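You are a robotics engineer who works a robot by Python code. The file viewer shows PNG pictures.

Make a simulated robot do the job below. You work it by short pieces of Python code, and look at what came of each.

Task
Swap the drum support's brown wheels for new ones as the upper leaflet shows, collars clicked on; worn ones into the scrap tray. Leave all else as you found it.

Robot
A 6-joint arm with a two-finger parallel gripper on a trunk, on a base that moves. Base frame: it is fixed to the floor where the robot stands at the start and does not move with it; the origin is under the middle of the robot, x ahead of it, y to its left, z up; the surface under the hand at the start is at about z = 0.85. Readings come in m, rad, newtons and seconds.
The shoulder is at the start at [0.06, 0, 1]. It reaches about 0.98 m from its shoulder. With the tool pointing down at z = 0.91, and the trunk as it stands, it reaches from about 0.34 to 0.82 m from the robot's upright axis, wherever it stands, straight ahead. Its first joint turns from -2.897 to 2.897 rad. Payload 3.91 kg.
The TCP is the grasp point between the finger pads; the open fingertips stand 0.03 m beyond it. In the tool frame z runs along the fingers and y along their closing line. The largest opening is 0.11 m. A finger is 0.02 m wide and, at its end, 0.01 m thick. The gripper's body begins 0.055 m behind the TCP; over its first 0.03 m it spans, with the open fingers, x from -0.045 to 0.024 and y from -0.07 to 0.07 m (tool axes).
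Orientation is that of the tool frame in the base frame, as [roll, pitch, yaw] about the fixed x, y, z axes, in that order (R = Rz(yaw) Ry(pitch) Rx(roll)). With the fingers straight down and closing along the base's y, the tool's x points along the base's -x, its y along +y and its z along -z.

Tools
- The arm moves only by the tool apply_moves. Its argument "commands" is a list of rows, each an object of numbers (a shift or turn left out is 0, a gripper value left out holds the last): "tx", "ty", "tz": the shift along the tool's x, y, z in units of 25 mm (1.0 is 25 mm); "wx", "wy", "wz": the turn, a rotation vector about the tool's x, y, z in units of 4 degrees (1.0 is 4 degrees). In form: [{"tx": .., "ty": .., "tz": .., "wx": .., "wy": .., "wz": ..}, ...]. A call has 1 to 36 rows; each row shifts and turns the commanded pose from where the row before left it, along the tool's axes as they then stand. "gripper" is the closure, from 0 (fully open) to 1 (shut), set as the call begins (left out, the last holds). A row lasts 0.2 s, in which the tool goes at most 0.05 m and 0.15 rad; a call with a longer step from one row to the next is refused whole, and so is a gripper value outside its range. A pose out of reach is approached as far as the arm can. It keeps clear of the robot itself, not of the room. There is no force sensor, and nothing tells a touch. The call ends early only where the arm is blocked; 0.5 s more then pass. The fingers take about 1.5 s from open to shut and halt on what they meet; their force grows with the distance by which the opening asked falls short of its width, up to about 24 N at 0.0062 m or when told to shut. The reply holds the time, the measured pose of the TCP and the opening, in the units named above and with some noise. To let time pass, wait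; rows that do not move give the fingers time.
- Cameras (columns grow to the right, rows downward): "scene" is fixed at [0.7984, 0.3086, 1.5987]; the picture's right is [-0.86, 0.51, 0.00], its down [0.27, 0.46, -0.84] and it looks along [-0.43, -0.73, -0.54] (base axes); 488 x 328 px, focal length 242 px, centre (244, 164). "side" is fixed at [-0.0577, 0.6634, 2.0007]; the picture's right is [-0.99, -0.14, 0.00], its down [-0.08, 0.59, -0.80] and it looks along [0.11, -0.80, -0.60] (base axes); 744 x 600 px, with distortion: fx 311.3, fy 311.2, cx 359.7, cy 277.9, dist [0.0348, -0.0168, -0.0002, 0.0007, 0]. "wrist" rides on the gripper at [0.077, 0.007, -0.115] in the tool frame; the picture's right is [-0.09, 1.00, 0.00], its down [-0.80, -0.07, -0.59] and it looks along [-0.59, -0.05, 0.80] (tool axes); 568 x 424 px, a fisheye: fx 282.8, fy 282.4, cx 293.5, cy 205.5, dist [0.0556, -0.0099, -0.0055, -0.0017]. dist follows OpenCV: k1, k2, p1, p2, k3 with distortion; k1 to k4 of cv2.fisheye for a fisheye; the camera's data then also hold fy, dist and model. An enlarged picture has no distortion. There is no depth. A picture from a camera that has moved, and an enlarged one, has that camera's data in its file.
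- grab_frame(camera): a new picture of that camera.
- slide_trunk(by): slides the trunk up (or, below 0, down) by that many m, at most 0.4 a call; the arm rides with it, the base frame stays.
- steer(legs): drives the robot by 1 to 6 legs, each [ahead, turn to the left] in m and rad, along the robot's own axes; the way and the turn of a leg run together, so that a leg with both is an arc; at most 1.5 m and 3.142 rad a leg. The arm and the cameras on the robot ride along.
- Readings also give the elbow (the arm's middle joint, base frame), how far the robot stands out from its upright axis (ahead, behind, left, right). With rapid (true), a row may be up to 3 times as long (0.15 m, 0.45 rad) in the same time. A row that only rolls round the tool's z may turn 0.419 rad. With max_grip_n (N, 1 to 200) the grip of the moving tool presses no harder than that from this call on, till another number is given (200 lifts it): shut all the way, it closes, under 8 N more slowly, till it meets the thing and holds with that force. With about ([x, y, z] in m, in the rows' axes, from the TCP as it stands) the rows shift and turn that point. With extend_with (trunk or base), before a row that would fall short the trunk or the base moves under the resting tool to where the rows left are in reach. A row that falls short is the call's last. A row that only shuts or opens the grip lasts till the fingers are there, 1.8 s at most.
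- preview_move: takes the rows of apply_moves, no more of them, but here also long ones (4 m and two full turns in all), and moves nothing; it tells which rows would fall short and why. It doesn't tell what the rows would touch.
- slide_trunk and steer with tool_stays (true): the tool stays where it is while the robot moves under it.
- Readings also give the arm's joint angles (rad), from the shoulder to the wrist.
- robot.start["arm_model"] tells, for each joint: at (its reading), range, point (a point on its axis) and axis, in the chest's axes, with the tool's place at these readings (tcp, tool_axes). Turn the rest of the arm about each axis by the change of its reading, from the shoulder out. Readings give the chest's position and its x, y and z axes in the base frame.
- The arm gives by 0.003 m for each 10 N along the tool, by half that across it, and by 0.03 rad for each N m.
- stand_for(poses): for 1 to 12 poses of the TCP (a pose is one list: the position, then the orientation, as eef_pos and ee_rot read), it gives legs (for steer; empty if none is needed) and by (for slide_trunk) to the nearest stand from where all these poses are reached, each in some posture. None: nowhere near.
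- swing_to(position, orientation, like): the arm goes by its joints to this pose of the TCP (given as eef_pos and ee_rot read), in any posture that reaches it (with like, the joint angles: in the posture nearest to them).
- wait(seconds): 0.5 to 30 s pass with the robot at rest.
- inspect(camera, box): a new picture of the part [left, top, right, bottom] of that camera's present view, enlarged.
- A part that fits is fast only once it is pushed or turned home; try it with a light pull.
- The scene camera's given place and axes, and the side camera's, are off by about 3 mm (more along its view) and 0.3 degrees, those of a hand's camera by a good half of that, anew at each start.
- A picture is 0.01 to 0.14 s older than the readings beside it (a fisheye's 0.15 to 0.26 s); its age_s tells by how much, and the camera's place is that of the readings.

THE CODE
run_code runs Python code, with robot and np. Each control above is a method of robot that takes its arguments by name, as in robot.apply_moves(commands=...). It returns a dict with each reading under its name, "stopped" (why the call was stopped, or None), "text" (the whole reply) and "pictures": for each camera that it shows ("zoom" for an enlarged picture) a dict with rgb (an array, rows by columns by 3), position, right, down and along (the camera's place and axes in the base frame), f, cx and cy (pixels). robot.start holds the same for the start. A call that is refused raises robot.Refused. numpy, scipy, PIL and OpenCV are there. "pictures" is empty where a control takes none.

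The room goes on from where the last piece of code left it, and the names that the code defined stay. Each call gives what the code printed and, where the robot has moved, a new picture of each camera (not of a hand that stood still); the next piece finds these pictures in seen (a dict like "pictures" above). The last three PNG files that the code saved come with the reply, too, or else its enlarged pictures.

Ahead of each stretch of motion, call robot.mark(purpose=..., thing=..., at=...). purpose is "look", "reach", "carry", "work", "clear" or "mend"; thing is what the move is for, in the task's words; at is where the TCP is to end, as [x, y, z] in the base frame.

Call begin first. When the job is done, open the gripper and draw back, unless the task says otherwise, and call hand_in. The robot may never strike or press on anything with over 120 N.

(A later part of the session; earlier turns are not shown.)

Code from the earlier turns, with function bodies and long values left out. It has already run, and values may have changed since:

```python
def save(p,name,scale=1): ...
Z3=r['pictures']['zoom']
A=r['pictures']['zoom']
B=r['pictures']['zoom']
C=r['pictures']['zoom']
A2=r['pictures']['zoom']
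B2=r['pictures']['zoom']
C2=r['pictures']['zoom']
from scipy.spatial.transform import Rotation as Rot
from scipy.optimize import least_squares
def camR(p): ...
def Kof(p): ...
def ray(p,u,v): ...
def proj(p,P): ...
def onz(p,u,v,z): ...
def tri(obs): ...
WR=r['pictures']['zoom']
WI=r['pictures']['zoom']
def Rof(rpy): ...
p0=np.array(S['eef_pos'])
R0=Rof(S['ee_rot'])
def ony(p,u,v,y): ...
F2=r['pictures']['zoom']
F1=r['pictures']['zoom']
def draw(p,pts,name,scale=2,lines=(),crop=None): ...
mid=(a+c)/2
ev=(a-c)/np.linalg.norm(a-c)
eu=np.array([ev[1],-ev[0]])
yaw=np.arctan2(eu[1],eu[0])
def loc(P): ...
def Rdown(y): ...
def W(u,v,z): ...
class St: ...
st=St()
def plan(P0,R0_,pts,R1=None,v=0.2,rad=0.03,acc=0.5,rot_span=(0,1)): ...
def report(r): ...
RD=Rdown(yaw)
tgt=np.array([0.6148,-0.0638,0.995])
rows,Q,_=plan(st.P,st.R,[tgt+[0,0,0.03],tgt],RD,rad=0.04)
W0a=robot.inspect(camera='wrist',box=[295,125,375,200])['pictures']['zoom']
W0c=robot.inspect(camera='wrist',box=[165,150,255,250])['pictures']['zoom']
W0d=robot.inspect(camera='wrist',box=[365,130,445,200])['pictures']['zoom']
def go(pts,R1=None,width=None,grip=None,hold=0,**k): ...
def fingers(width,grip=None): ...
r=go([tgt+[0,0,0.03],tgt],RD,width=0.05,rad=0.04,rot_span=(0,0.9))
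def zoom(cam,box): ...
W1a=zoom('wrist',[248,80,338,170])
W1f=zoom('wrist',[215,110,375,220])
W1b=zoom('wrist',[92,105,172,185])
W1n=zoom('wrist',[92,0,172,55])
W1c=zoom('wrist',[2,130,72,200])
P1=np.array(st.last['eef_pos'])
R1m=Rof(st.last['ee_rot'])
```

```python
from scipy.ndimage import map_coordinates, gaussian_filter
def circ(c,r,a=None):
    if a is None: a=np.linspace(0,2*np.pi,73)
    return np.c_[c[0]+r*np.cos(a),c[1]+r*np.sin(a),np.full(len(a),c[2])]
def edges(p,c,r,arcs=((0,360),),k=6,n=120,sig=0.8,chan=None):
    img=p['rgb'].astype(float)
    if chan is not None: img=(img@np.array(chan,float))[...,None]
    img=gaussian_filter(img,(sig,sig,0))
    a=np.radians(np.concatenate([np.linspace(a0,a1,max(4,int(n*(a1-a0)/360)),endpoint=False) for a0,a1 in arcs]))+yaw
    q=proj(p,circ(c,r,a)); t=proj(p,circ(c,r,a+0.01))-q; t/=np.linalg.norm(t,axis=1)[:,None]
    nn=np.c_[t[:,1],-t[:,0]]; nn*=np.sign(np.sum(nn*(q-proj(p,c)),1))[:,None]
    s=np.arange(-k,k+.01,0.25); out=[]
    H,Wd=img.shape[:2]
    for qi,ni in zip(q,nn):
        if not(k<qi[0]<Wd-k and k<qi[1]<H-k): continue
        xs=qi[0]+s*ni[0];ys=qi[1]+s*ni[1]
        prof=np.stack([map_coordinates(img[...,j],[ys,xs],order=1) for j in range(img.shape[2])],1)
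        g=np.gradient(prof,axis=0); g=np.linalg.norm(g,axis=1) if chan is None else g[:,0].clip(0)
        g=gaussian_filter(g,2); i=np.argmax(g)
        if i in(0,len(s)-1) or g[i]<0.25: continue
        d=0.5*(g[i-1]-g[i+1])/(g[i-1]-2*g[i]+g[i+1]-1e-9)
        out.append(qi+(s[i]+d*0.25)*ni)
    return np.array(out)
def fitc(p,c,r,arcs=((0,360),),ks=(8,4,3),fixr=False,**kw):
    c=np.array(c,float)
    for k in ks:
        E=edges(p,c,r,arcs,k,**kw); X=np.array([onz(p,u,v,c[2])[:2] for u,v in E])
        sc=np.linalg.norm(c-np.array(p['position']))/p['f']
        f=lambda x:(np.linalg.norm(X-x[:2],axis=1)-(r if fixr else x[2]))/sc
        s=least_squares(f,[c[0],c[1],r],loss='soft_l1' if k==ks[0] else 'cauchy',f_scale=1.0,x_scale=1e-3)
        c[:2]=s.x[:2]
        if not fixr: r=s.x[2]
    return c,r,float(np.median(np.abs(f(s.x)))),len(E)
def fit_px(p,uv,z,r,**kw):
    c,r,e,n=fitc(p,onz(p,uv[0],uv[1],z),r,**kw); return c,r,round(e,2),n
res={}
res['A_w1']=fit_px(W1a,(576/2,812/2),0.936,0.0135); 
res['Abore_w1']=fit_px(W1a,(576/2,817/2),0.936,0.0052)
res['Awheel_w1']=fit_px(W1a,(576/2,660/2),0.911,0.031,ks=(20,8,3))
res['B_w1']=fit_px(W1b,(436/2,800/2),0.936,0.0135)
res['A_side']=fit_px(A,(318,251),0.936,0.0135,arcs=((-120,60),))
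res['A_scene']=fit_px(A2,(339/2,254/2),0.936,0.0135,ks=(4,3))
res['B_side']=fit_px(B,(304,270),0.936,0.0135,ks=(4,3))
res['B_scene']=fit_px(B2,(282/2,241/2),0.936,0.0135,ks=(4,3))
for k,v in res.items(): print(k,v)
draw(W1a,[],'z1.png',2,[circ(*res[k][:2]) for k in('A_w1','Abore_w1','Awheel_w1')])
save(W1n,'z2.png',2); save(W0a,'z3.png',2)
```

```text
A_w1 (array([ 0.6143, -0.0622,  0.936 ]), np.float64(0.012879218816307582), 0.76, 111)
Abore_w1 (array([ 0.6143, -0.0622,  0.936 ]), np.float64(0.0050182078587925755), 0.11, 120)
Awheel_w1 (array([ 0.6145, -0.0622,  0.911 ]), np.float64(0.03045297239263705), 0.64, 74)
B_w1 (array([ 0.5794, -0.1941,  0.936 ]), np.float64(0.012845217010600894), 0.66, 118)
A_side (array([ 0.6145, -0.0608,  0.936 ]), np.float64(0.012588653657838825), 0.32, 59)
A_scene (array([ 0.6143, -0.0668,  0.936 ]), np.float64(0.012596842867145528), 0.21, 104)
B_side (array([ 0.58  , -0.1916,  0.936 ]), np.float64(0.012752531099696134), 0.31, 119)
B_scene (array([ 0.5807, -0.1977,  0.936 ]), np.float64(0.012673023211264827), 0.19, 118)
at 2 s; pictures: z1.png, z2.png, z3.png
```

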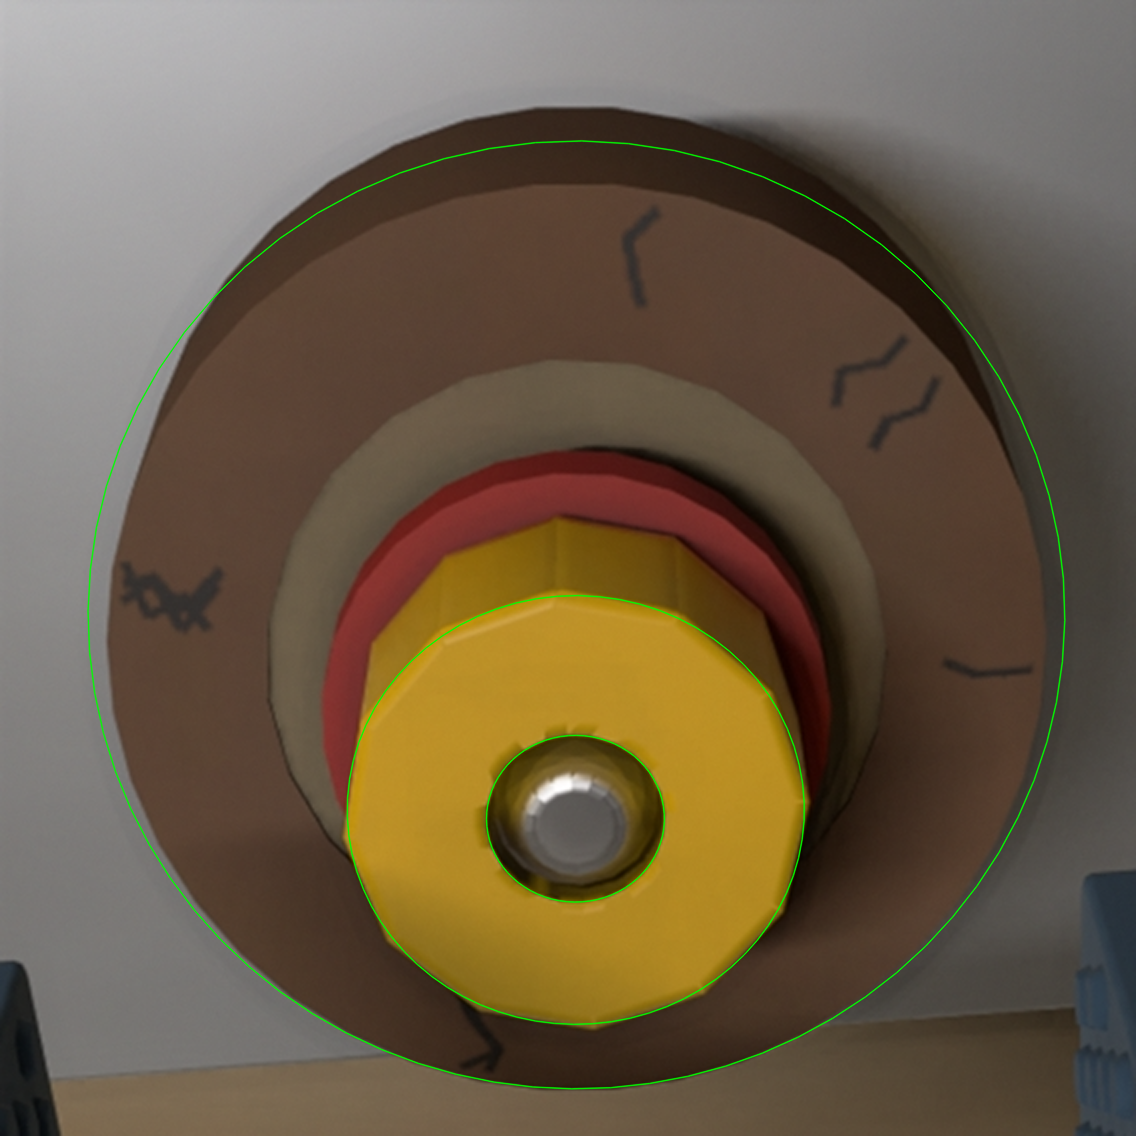

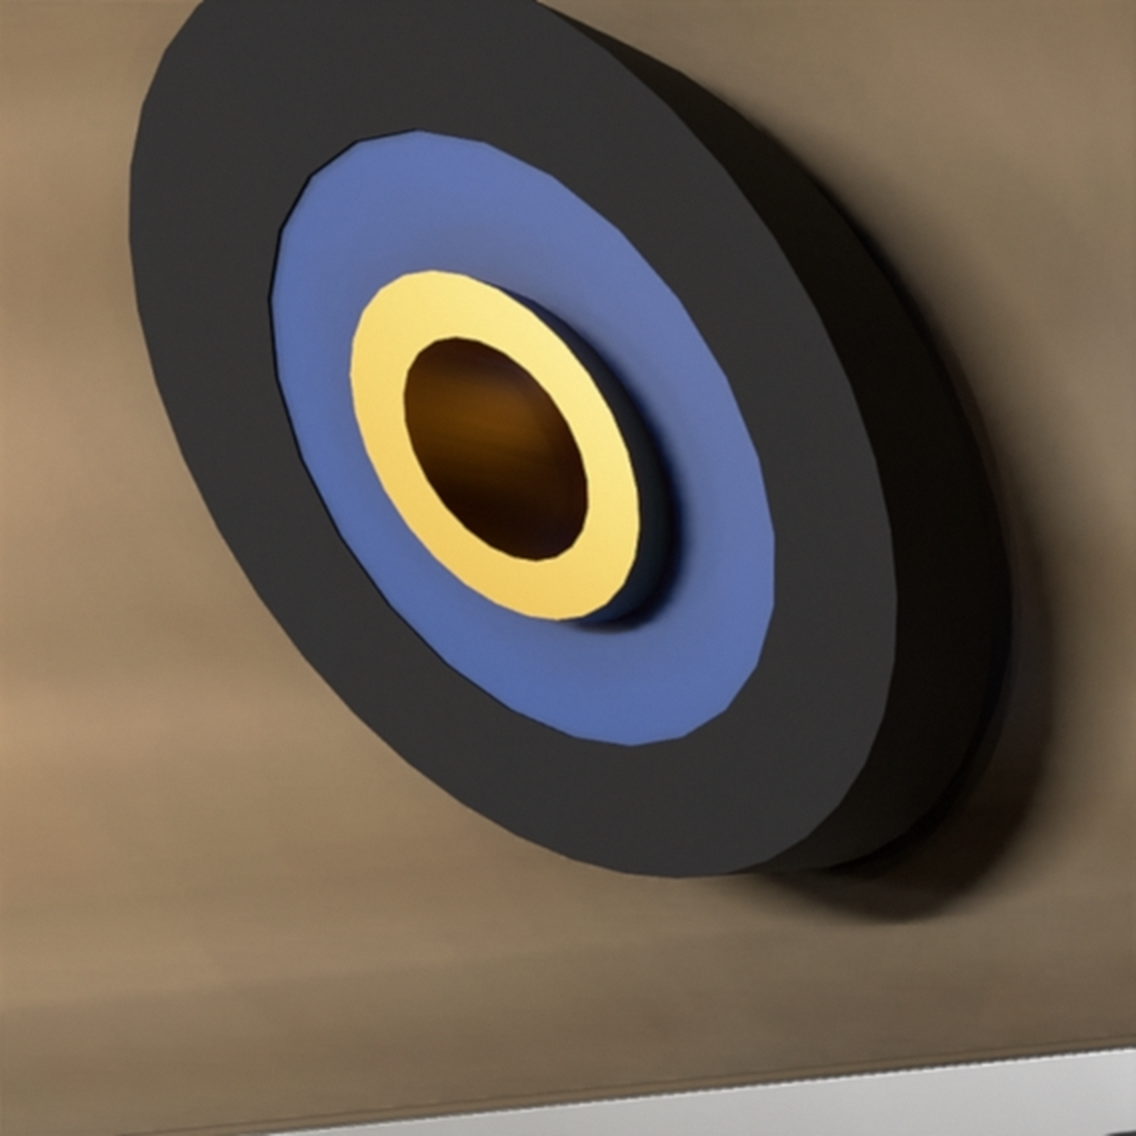

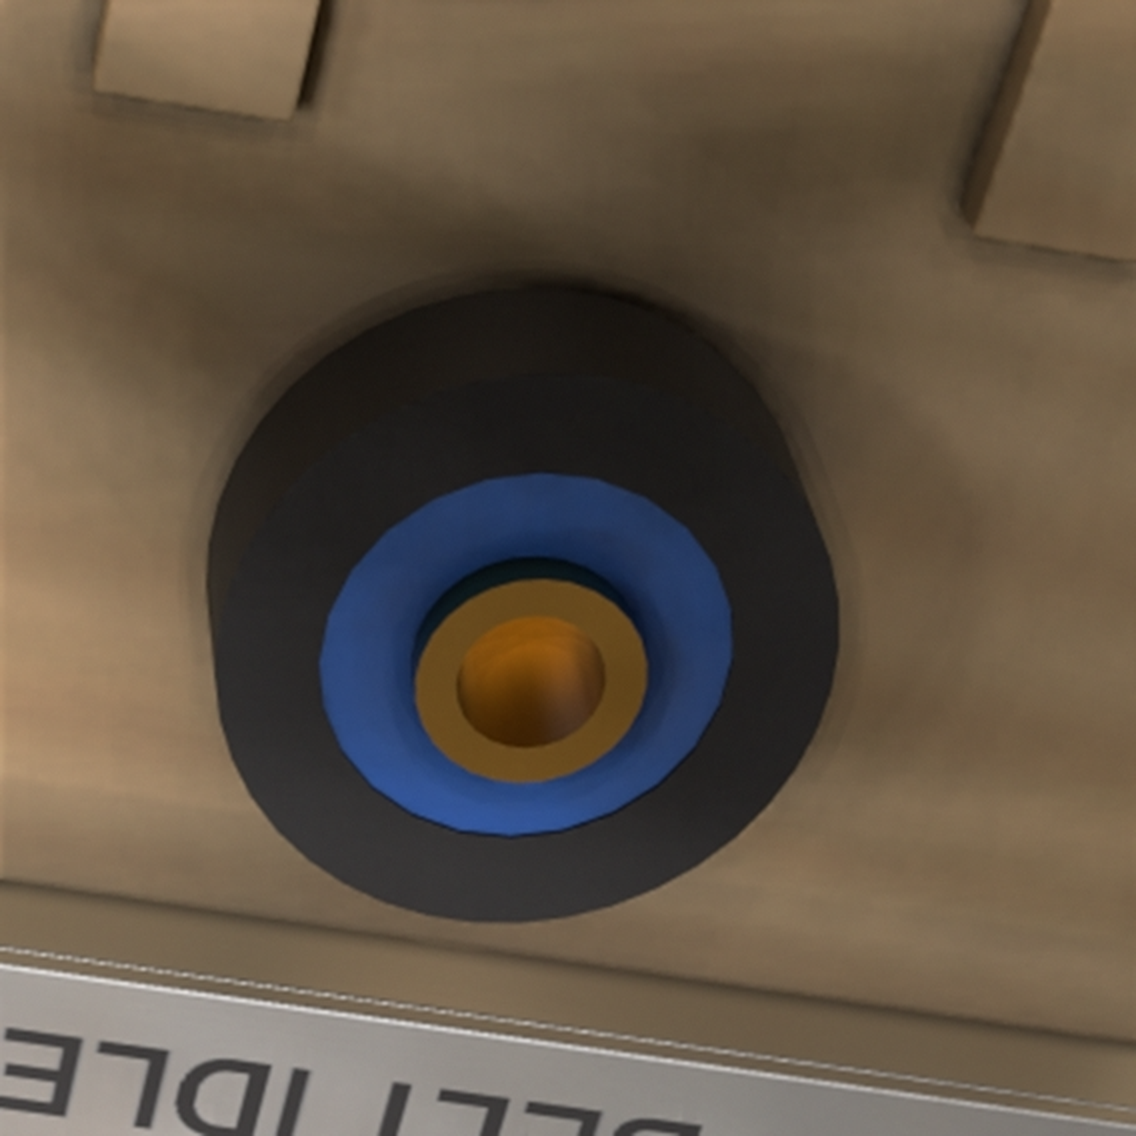

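```python
OBS=[]  # name, pic, cam, uv, sigma(px), radius ratio
def addc(name,p,cam,uv,z,r,sig=None,**kw):
    c,rr,e,n=fit_px(p,uv,z,r,**kw); q=proj(p,c)[0]
    OBS.append((name,p,cam,q,sig or 0.7)); print(name,cam,c,round(rr*1e3,2),e,n); return c,rr
addc('A',W1a,'w1',(576/2,817/2),0.936,0.0052)
addc('B',W1b,'w1',(436/2,800/2),0.936,0.0129)
q=proj(W1c,[0.546,-0.325,0.936])[0]; cC=addc('C',W1c,'w1',q,0.936,0.0129,ks=(20,8,4),sig=2)
addc('A',A,'side',(318,251),0.936,0.0127,ks=(4,3),sig=1.5); addc('A',A2,'scene',(339/2,254/2),0.936,0.0127,ks=(4,3))
addc('B',B,'side',(304,270),0.936,0.0127,ks=(4,3),sig=1.5); addc('B',B2,'scene',(282/2,241/2),0.936,0.0127,ks=(4,3))
addc('C',C,'side',(330,264),0.936,0.0127,ks=(4,3),sig=1.5); addc('C',C2,'scene',(180/2,305/2),0.936,0.0127,ks=(4,3))
addc('N1',W0a,'w0',(531/2,680/2),0.881,0.0105,ks=(4,3));addc('N1',W1n,'w1',(495/2,446/2),0.881,0.0105,ks=(6,3))
addc('N1',B,'side',(607,509),0.881,0.0105,ks=(4,3),sig=1.5);addc('N1',B2,'scene',(657/2,302/2),0.881,0.0105,ks=(3,2))
addc('N2',Z3,'side',(333,425),0.881,0.0105,ks=(2,2));addc('N2',A2,'scene',(760/2,173/2),0.881,0.0105,ks=(3,2))
addc('NI',WI,'w0',(458/2,442/2),0.881,0.0066,ks=(4,3));addc('NI',F1,'side',(1393/2,1072/2),0.881,0.0066,ks=(3,2),sig=1.5);addc('NI',C2,'scene',(797/2,259/2),0.881,0.0066,ks=(2,2))
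W1t=zoom('wrist',[90,50,190,105]); save(W1t,'z1.png',2)
draw(W1c,[],'z2.png',1,[circ(*cC)])
W1d=zoom('wrist',[300,25,370,75]); save(W1d,'z3.png',1)
```

```text
A w1 [ 0.6143 -0.0622  0.936 ] 5.02 0.11 120
B w1 [ 0.5794 -0.1941  0.936 ] 12.85 0.66 118
C w1 [ 0.5448 -0.3255  0.936 ] 12.9 0.4 119
A side [ 0.6142 -0.0607  0.936 ] 12.77 0.36 117
A scene [ 0.6143 -0.0668  0.936 ] 12.6 0.21 111
B side [ 0.58   -0.1916  0.936 ] 12.75 0.31 119
B scene [ 0.5807 -0.1977  0.936 ] 12.67 0.18 118
C side [ 0.5458 -0.3225  0.936 ] 12.79 0.43 116
C scene [ 0.5472 -0.3283  0.936 ] 12.67 0.15 120
N1 w0 [ 0.4823 -0.1567  0.881 ] 10.74 0.08 120
N1 w1 [ 0.4762 -0.1588  0.881 ] 10.67 0.06 120
N1 side [ 0.4788 -0.1574  0.881 ] 10.55 0.09 120
N1 scene [ 0.4778 -0.1637  0.881 ] 10.53 0.05 120
N2 side [ 0.4934 -0.0548  0.881 ] 10.65 0.06 120
N2 scene [ 0.4916 -0.0608  0.881 ] 10.5 0.07 117
NI w0 [ 0.3215 -0.2821  0.881 ] 6.86 0.04 120
NI side [ 0.3209 -0.2806  0.881 ] 6.7 0.07 120
NI scene [ 0.3207 -0.287   0.881 ] 6.64 0.06 120
at 2 s; pictures: z1.png, z2.png, z3.png
```

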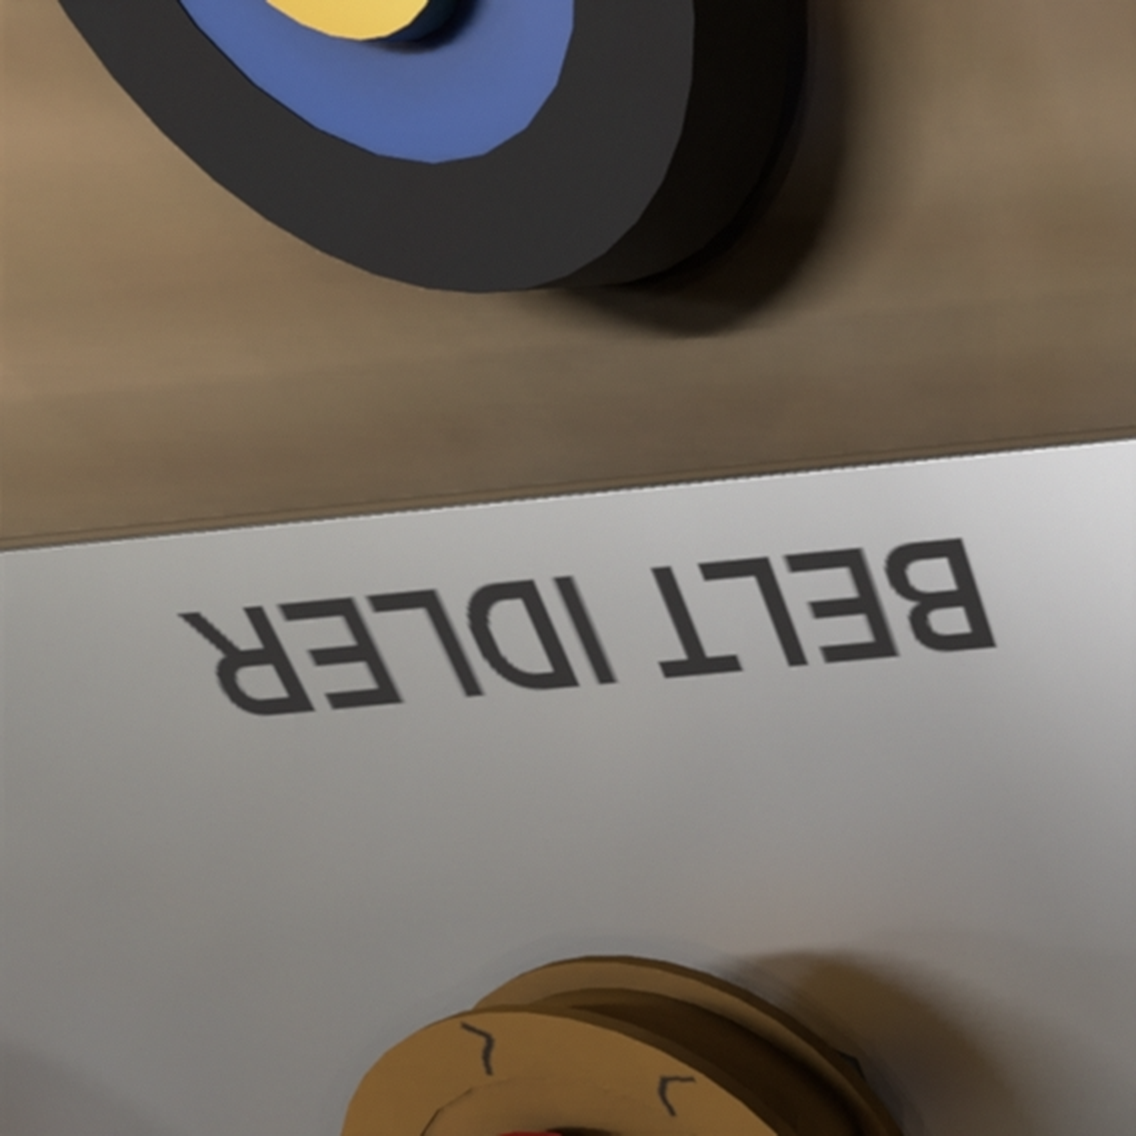

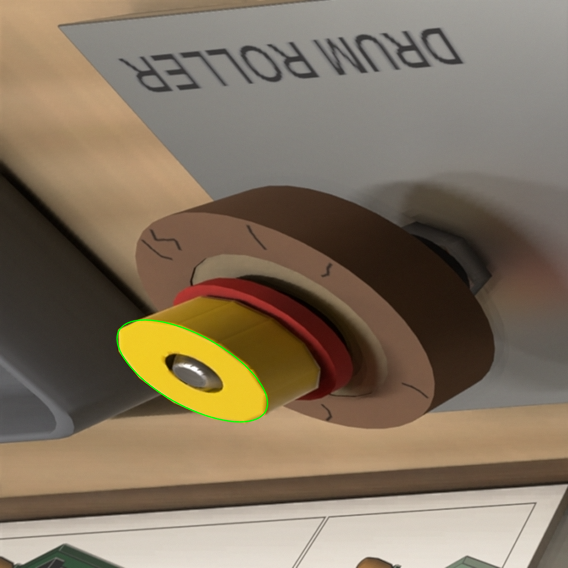

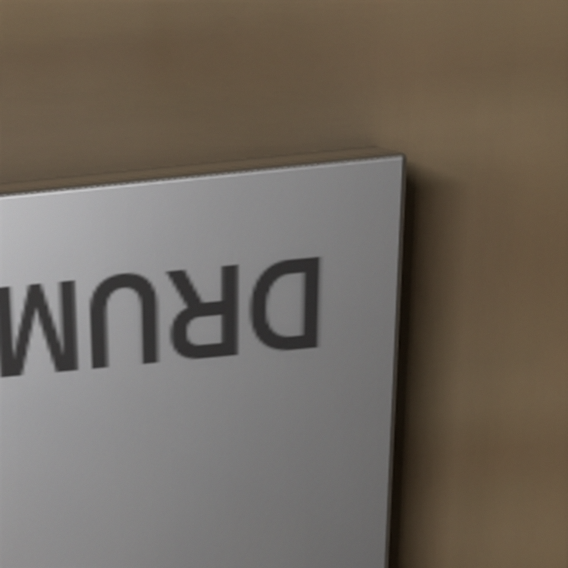

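```python
def addp(name,p,cam,uv,sig=1.5): OBS.append((name,p,cam,np.array(uv,float),sig))
h=lambda u,v:((u+.5)/2-.5,(v+.5)/2-.5)
addp('tB1',W1t,'w1',h(962,539));addp('tB1',WR,'w0',h(249,630));addp('tB1',B,'side',(404,559),2);addp('tB1',B2,'scene',h(516,464))
addp('tB2',W1t,'w1',h(996,646));addp('tB2',WR,'w0',h(242,661));addp('tB2',B,'side',(383,547),2);addp('tB2',B2,'scene',h(486,471))
addp('tD1',W1c,'w1',(440,27),2);addp('tD1',W0c,'w0',(516,225));addp('tD1',C,'side',(424,532),2)
addp('tD2',W1c,'w1',(463,64),2);addp('tD2',W0c,'w0',(512,250));addp('tD2',C,'side',(407,523),2)
addp('pcA',W1d,'w1',(404,155));addp('pcA',A,'side',(428,597),2);addp('pcA',A2,'scene',h(643,524))
addp('pcC',W1c,'w1',(58,25),2);addp('pcC',F1,'side',h(775,744),2);addp('pcC',C2,'scene',h(335,306))
addp('ck1',W1c,'w1',(250,226),2);addp('ck1',W0c,'w0',(359,408),2)
# fingertip corners: (pic,cam,uv,side,near/far,width,pose)
FT=[(W0c,'w0',(218,69),-1,1,0.1099),(W0c,'w0',(269,221),-1,-1,0.1099),(W0d,'w0',(161,178),1,1,0.1099),(W0d,'w0',(136,353),1,-1,0.1099),
    (W1f,'w1',h(235,516),-1,1,0.0497),(W1f,'w1',h(277,712),-1,-1,0.0497),(W1f,'w1',h(854,466),1,1,0.0497),(W1f,'w1',h(849,661),1,-1,0.0497),
    (F2,'scene0',h(300,322),-1,-1,0.1099),(F2,'scene0',h(350,302),-1,1,0.1099),(F1,'side0',h(984,527),-1,1,0.1099),(F1,'side0',h(877,517),-1,-1,0.1099)]
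POSE={'w0':(p0,R0),'w1':(P1,R1m)}
def corr(p,dt,dr):  # correction in the camera's own axes
    q=dict(p);Rc=camR(p);q['position']=np.array(p['position'])+Rc.T@dt
    Rn=Rot.from_rotvec(dr).as_matrix()@Rc;q['right'],q['down'],q['along']=Rn;return q
def BA():
    names=sorted({o[0] for o in OBS if sum(k[0]==o[0] for k in OBS)>1}); ws=sorted({o[2] for o in OBS if o[2][0]=='w'})
    x0=[np.zeros(18),[0.0095,-0.0095,0.028,0.0],np.zeros(6*len(ws))]+[tri([(o[1],*o[3]) for o in OBS if o[0]==n])[0] for n in names]
    x0=np.concatenate(x0); o3=22+6*len(ws)
    def cam(p,c,x):
        i={'sc':0,'si':6}.get(c[:2],12); dt=x[i:i+3];dr=x[i+3:i+6]
        return corr(p,dt,dr)
    def f(x):
        r=[x[0:3]/[.003,.003,.005],x[3:6]/.005,x[6:9]/[.003,.003,.005],x[9:12]/.005,x[12:15]/[.0017,.0017,.0025],x[15:18]/.003,
           [(x[18]+x[19])/0.0002,(x[20]-0.03)/0.003,x[21]/0.001]]
        for j in range(len(ws)): r+= [x[22+6*j:25+6*j]/0.0002,x[25+6*j:28+6*j]/0.0005]
        for n,p,c,uv,s in OBS:
            if n not in names: continue
            q=cam(p,c,x)
            if c[0]=='w': j=ws.index(c); q=corr(q,x[22+6*j:25+6*j],x[25+6*j:28+6*j])
            i=o3+3*names.index(n); r.append((proj(q,x[i:i+3])[0]-uv)/s)
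        for p,c,uv,sd,nf,w in FT:
            Pp,Rp=POSE[c if c[0]=='w' else 'w'+c[-1]]
            X=Pp+Rp@np.array([x[18] if nf>0 else x[19],sd*(w/2+x[21]),x[20]])
            r.append((proj(cam(p,c,x),X)[0]-uv)/(2.0))
        return np.concatenate([np.ravel(a) for a in r])
    s=least_squares(f,x0,x_scale=1e-3,loss='soft_l1'); cov=np.linalg.inv(s.jac.T@s.jac); sd=np.sqrt(np.diag(cov))
    x=s.x; print('cost',s.cost,'n',len(s.fun),'max',np.abs(s.fun).max())
    for n,i in(('scene',0),('side',6),('wrist',12)): print(n,np.round(x[i:i+6]*1e3,2),np.round(sd[i:i+6]*1e3,2))
    print('finger',np.round(x[18:22]*1e3,2),np.round(sd[18:22]*1e3,2))
    PT={n:x[o3+3*i:o3+3*i+3] for i,n in enumerate(names)}
    for i,n in enumerate(names): print(n,PT[n],np.round(sd[o3+3*i:o3+3*i+3]*1e3,2))
    return x,PT
XC,PT=BA()
```

```text
cost 27.946662871287014 n 137 max 4.63967673496353
scene [ 1.52  0.65 -4.27 -1.34 -1.97  4.98] [2.36 2.38 2.25 2.62 2.37 2.84]
side [-0.69 -1.92  0.87 -1.28 -0.54  3.96] [2.67 3.11 2.74 2.24 1.94 2.04]
wrist [-0.39 -0.37  0.12 -6.95 -0.5   5.05] [0.37 1.01 1.49 2.97 1.78 1.76]
finger [ 9.33 -9.34 30.36  0.91] [0.19 0.19 1.68 0.33]
A [ 0.6119 -0.062   0.9378] [0.61 0.33 1.87]
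B [ 0.5783 -0.193   0.9372] [0.53 0.73 1.98]
C [ 0.5447 -0.3244  0.937 ] [0.59 0.99 2.04]
N1 [ 0.4761 -0.1575  0.8853] [0.58 0.39 1.81]
N2 [ 0.4899 -0.0547  0.8859] [0.68 0.69 2.02]
NI [ 0.319  -0.2816  0.8851] [0.62 0.58 2.08]
ck1 [ 0.5242 -0.3063  0.9167] [0.7  0.73 1.98]
pcA [0.5632 0.0017 0.8749] [0.62 0.44 1.98]
pcC [ 0.471  -0.3568  0.8741] [0.73 1.41 2.18]
tB1 [ 0.5343 -0.1391  0.8748] [0.61 0.6  2.06]
tB2 [ 0.5435 -0.1414  0.8754] [0.61 0.63 2.1 ]
tD1 [ 0.5016 -0.2696  0.8755] [0.67 0.61 1.94]
tD2 [ 0.5092 -0.2722  0.8752] [0.66 0.58 1.95]
at 2 s; pictures: none, as the robot has not moved
```

```python
def wc(p): return corr(p,XC[12:15],XC[15:18])
def scc(p): return corr(p,XC[0:3],XC[3:6])
def sic(p): return corr(p,XC[6:9],XC[9:12])
def fit_axis(p,xy,uvs,z0,r0):
    def f(x): return [np.linalg.norm(onz(p,u,v,x[0])[:2]-xy)-x[1] for u,v in uvs]
    s=least_squares(f,[z0,r0],x_scale=1e-3); return np.round(s.x,5),np.round(np.array(f(s.x))*1e3,2)
q=wc(W1a); cA,rA,_,_=fit_px(q,(576/2,817/2),PT['A'][2],0.005); print(cA,rA); xy=cA[:2]
H=lambda L:[h(*a) for a in L]
print('collar top',fit_axis(q,xy,H([(559,591),(679,614),(769,691),(809,801),(785,910),(706,992),(595,1029),(480,1010),(387,940),(344,835),(364,723),(440,633)]),0.938,0.013))
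def z_for_r(p,xy,uv,r,z0): return least_squares(lambda x:[np.linalg.norm(onz(p,*uv,x[0])[:2]-xy)-r],[z0],x_scale=1e-3).x[0]
print('collar bottom',[z_for_r(q,xy,uv,0.013,0.92) for uv in H([(561,517),(677,538),(444,556),(765,612),(372,647)])])
print('washer top',fit_axis(q,xy,H([(323,706),(338,636),(420,525),(584,473),(740,530),(800,610),(831,725),(345,812)]),0.92,0.015))
print('washer bottom',[z_for_r(q,xy,uv,0.015,0.92) for uv in H([(585,450),(480,468),(700,480)])])
print('wheel top',fit_axis(q,xy,H([(107,640),(165,415),(570,184),(945,350),(1045,630),(930,940),(585,1089),(235,945)]),0.915,0.03))
print('wheel bottom',[z_for_r(q,xy,uv,0.03,0.9) for uv in H([(575,107),(395,147),(815,178)])])
q=wc(W1c); cC,_,_,_=fit_px(q,proj(q,PT['C'])[0],PT['C'][2],0.0129,ks=(6,4))
dz=PT['A'][2]
for pic,c,nm in((wc(W1c),cC,'z1.png'),(wc(W1b),fit_px(wc(W1b),(436/2,800/2),PT['B'][2],0.0129)[0],'z2.png')):
    zt=c[2]
    draw(pic,[],nm,2,[circ([c[0],c[1],zt-d],r,np.linspace(0.3,2.9,40)+yaw+0.3) for d,r in((0.014,0.013),(0.014,0.015),(0.019,0.015),(0.022,0.03 if nm=='z1.png' else 0.025),(0.042,0.03 if nm=='z1.png' else 0.025))])
```

```text
[ 0.6117 -0.0618  0.9378] 0.004932412742215863
collar top (array([0.9379, 0.0129]), array([ 0.06,  0.04, -0.04,  0.08,  0.12, -0.  , -0.01, -0.05, -0.  , -0.03, -0.13, -0.04]))
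collar bottom [np.float64(0.926194017633152), np.float64(0.9258393862218736), np.float64(0.9259384999981688), np.float64(0.9250451850280268), np.float64(0.9272088377118043)]
washer top (array([0.9244, 0.0149]), array([ 0.  , -0.07, -0.02,  0.03,  0.08, -0.15,  0.18, -0.05]))
washer bottom [np.float64(0.9207377343252848), np.float64(0.9207454653405075), np.float64(0.9204433325771613)]
wheel top (array([0.9162, 0.0285]), array([-0.01,  0.02, -0.17,  0.17, -0.01,  0.25, -0.11, -0.14]))
wheel bottom [np.float64(0.9054986260509076), np.float64(0.9067331395949508), np.float64(0.9075670492976841)]
at 2 s; pictures: z1.png, z2.png
```

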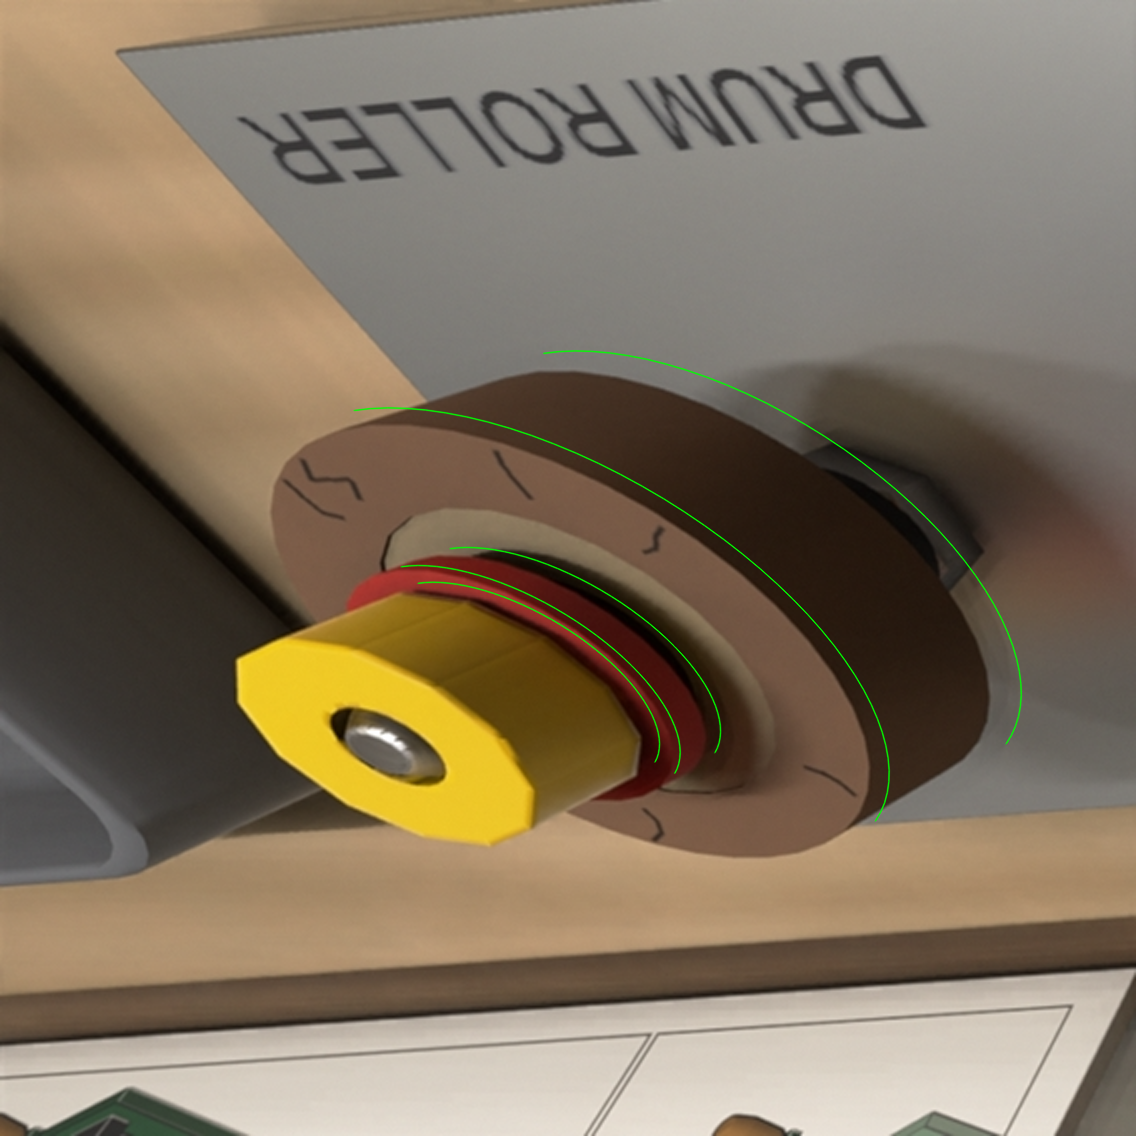

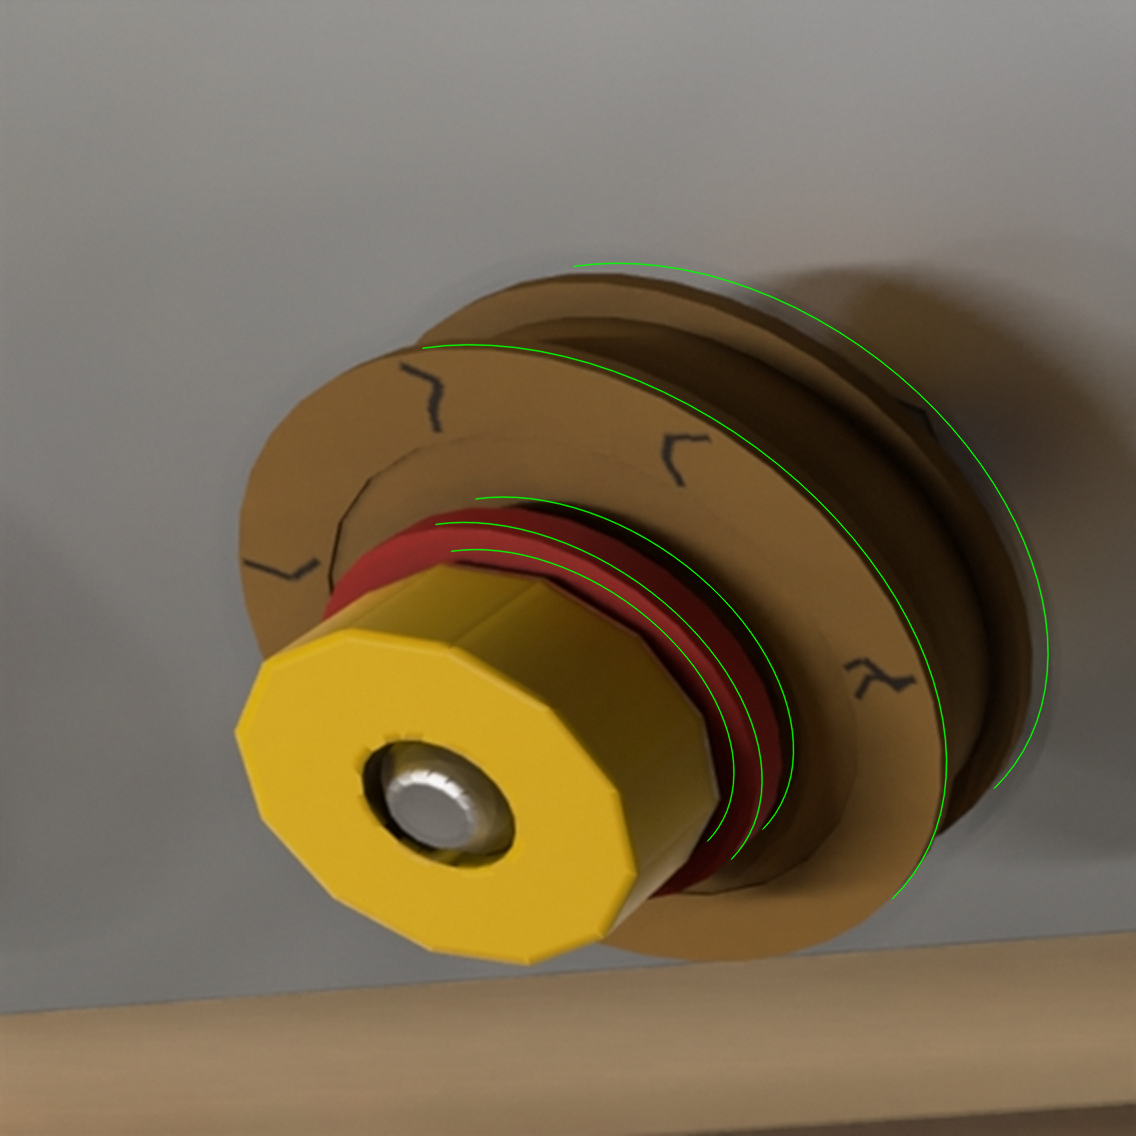

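```python
q=wc(W1a)
X=np.array([onz(q,u,v,0.9378)[:2] for u,v in H([(559,591),(679,614),(769,691),(809,801),(785,910),(706,992),(595,1029),(480,1010),(387,940),(344,835),(364,723),(440,633)])])
ang=np.arctan2(*(X-X.mean(0)).T[::-1]); a0=np.angle(np.mean(np.exp(12j*ang)))/12; print('corner angle',np.degrees(a0), X.mean(0))
yawG=a0+np.radians(15) if a0<0 else a0-np.radians(15); print(np.degrees(yawG))
RG=Rdown(yawG)
tA=np.array([0.6118,-0.0618,0.9578])
robot.mark(purpose='reach',thing='left collar',at=tA.tolist())
r=go([tA+[0,0,0.022],tA],RG,width=0.042,v=0.08,rad=0.012,rot_span=(0,0.7),hold=1)
P2=np.array(r['eef_pos']);R2m=Rof(r['ee_rot']); w2=r['gripper_width']
W2a=zoom('wrist',[245,125,345,225]); save(W2a,'z1.png',2)
W2f=zoom('wrist',[215,110,375,240]); save(W2f,'z2.png',2)
S2=zoom('side',[200,345,245,390]); save(S2,'z3.png',1)
```

```text
corner angle -14.482774256506355 [ 0.6117 -0.0617]
0.517225743493644
t 4.0 pos [ 0.6118 -0.0619  0.9573] err mm [ 0.  -0.1 -0.5] rot err mrad [ 0.6 -2.  -2.4] w 0.0416 stopped None chest z 0.9987
at 4 s; pictures: scene, wrist, side, z1.png, z2.png, z3.png
```

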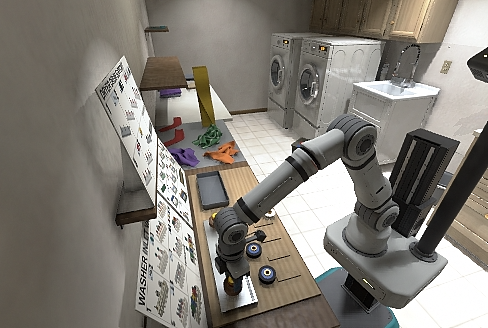

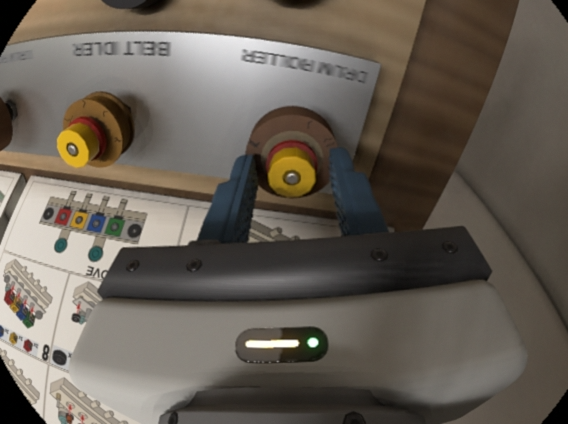

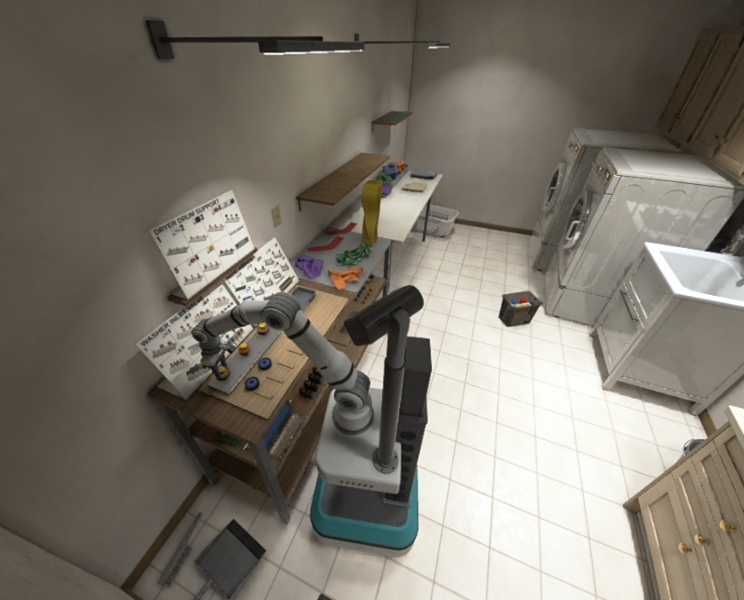

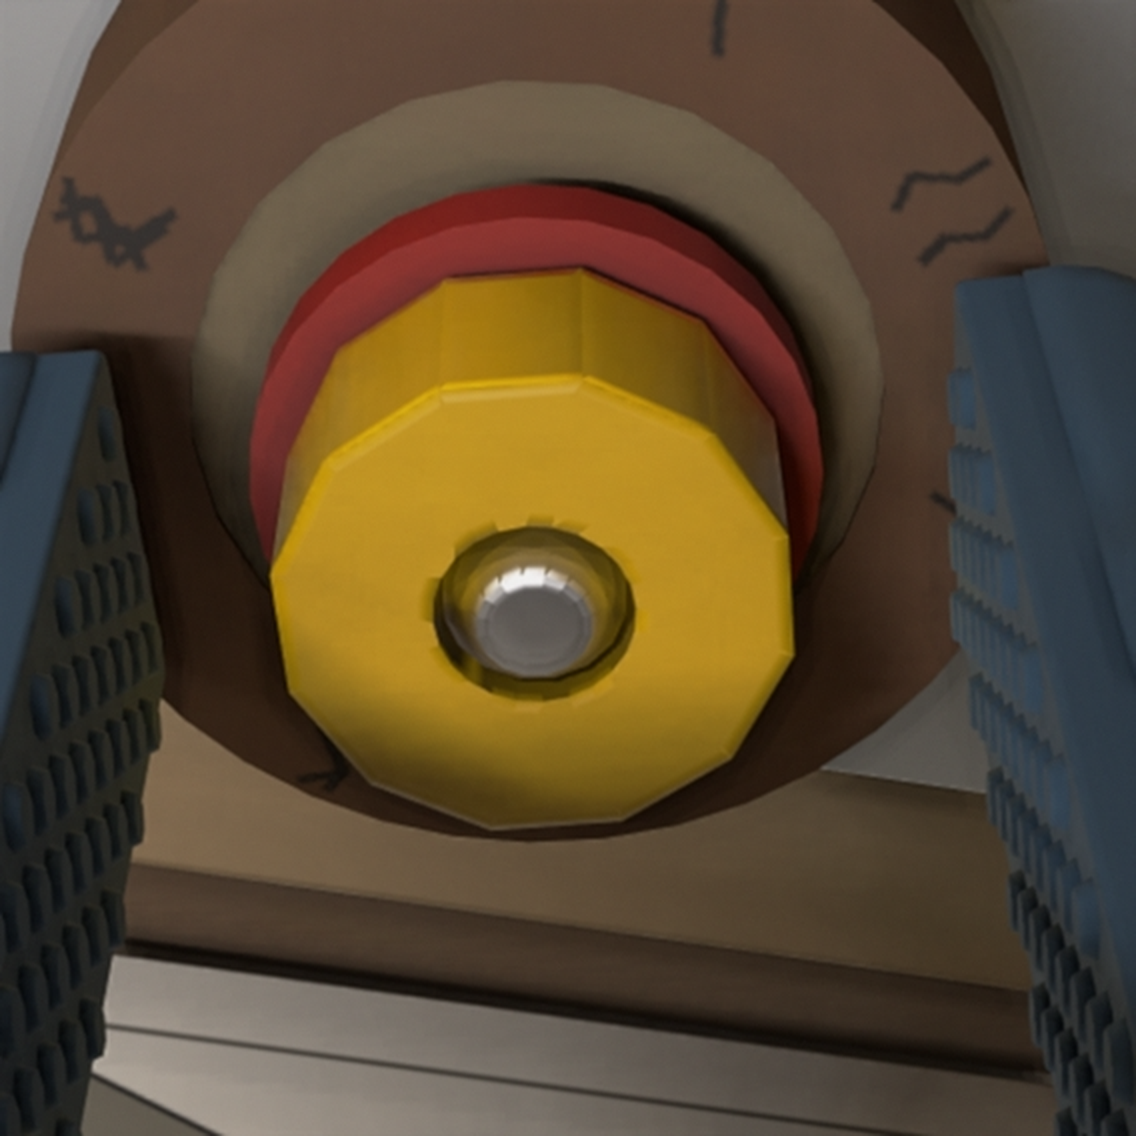

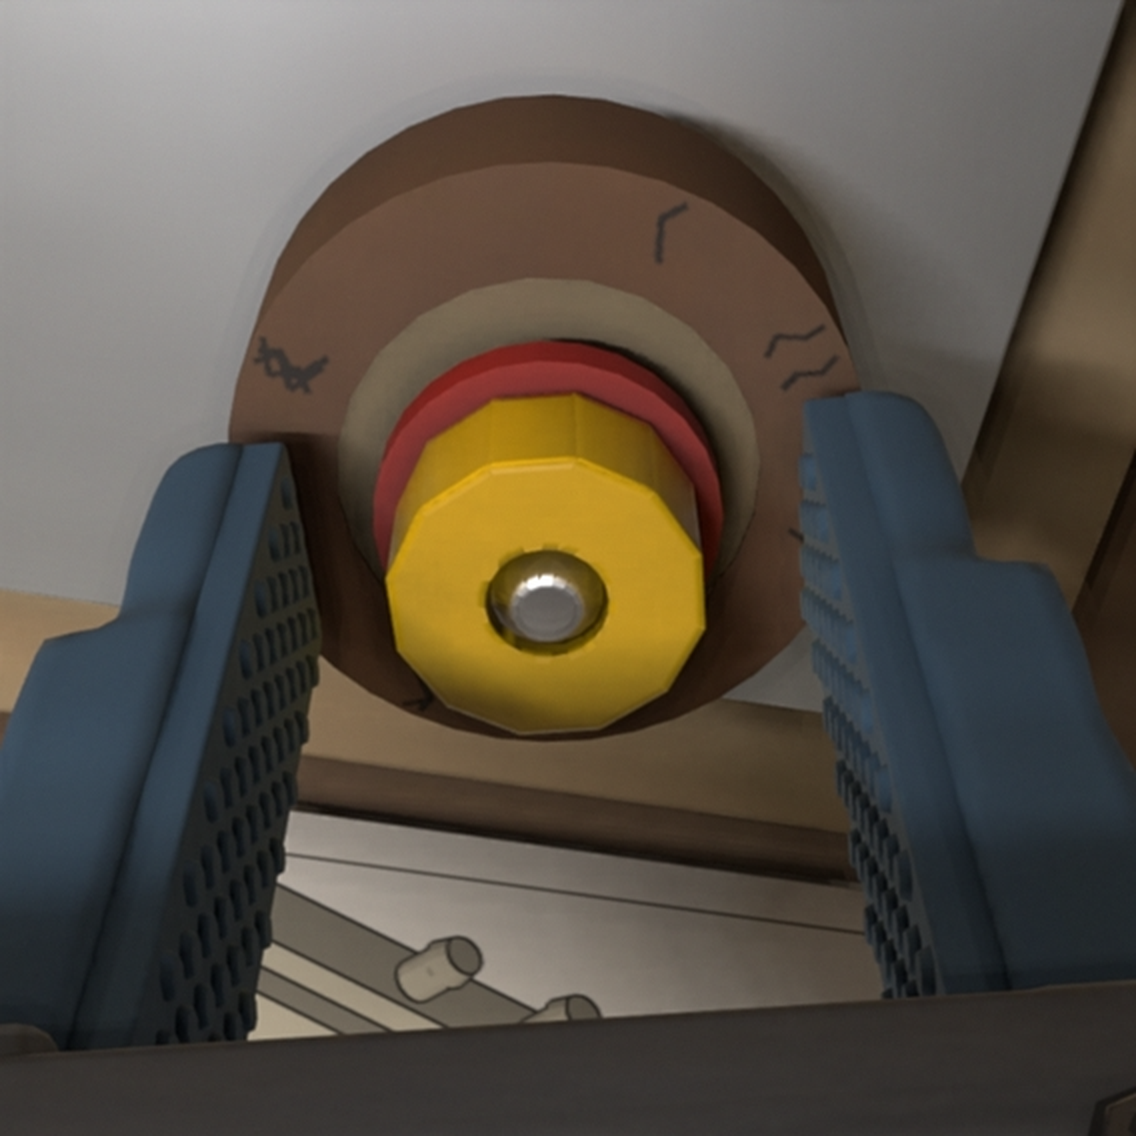

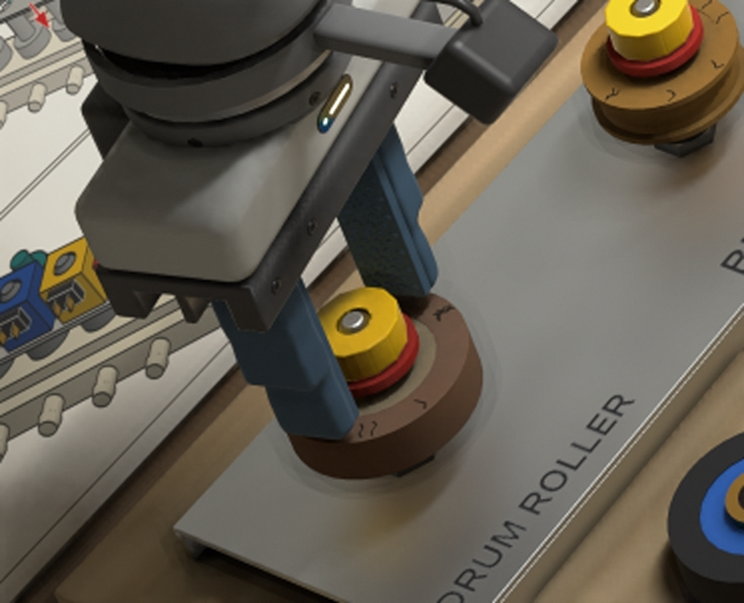

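```python
W2b=zoom('wrist',[50,85,140,175]); W2t=zoom('wrist',[65,25,180,75]); W2d=zoom('wrist',[330,45,395,95])
addc('A',W2a,'w2',(535/2,612/2),0.9378,0.005)
addc('B',W2b,'w2',proj(wc(W2b),PT['B'])[0],0.9378,0.0129,ks=(12,6,4))
POSE['w2']=(P2,R2m)
FT+=[(W2a,'w2',h(103,352),-1,1,0.0418),(W2a,'w2',h(165,660),-1,-1,0.0418),(W2a,'w2',h(958,285),1,1,0.0418),(W2a,'w2',h(956,590),1,-1,0.0418),(S2,'side2',(419,297),-1,1,0.0418)]
for n,a_,b_ in(('ck2',(643,305),(718,55)),('ck3',(836,406),(894,209)),('ck4',(874,448),(922,262)),('ck5',(221,569),(175,211)),('ck6',(461,1068),(301,779))):
    addp(n,W1a,'w1',h(*a_));addp(n,W2a,'w2',h(*b_))
save(W2t,'z1.png',2);save(W2d,'z2.png',1)
```

```text
A w2 [ 0.6153 -0.0627  0.9378] 5.01 0.13 120
B w2 [ 0.5807 -0.1946  0.9378] 12.88 0.63 119
at 4 s; pictures: z1.png, z2.png
```

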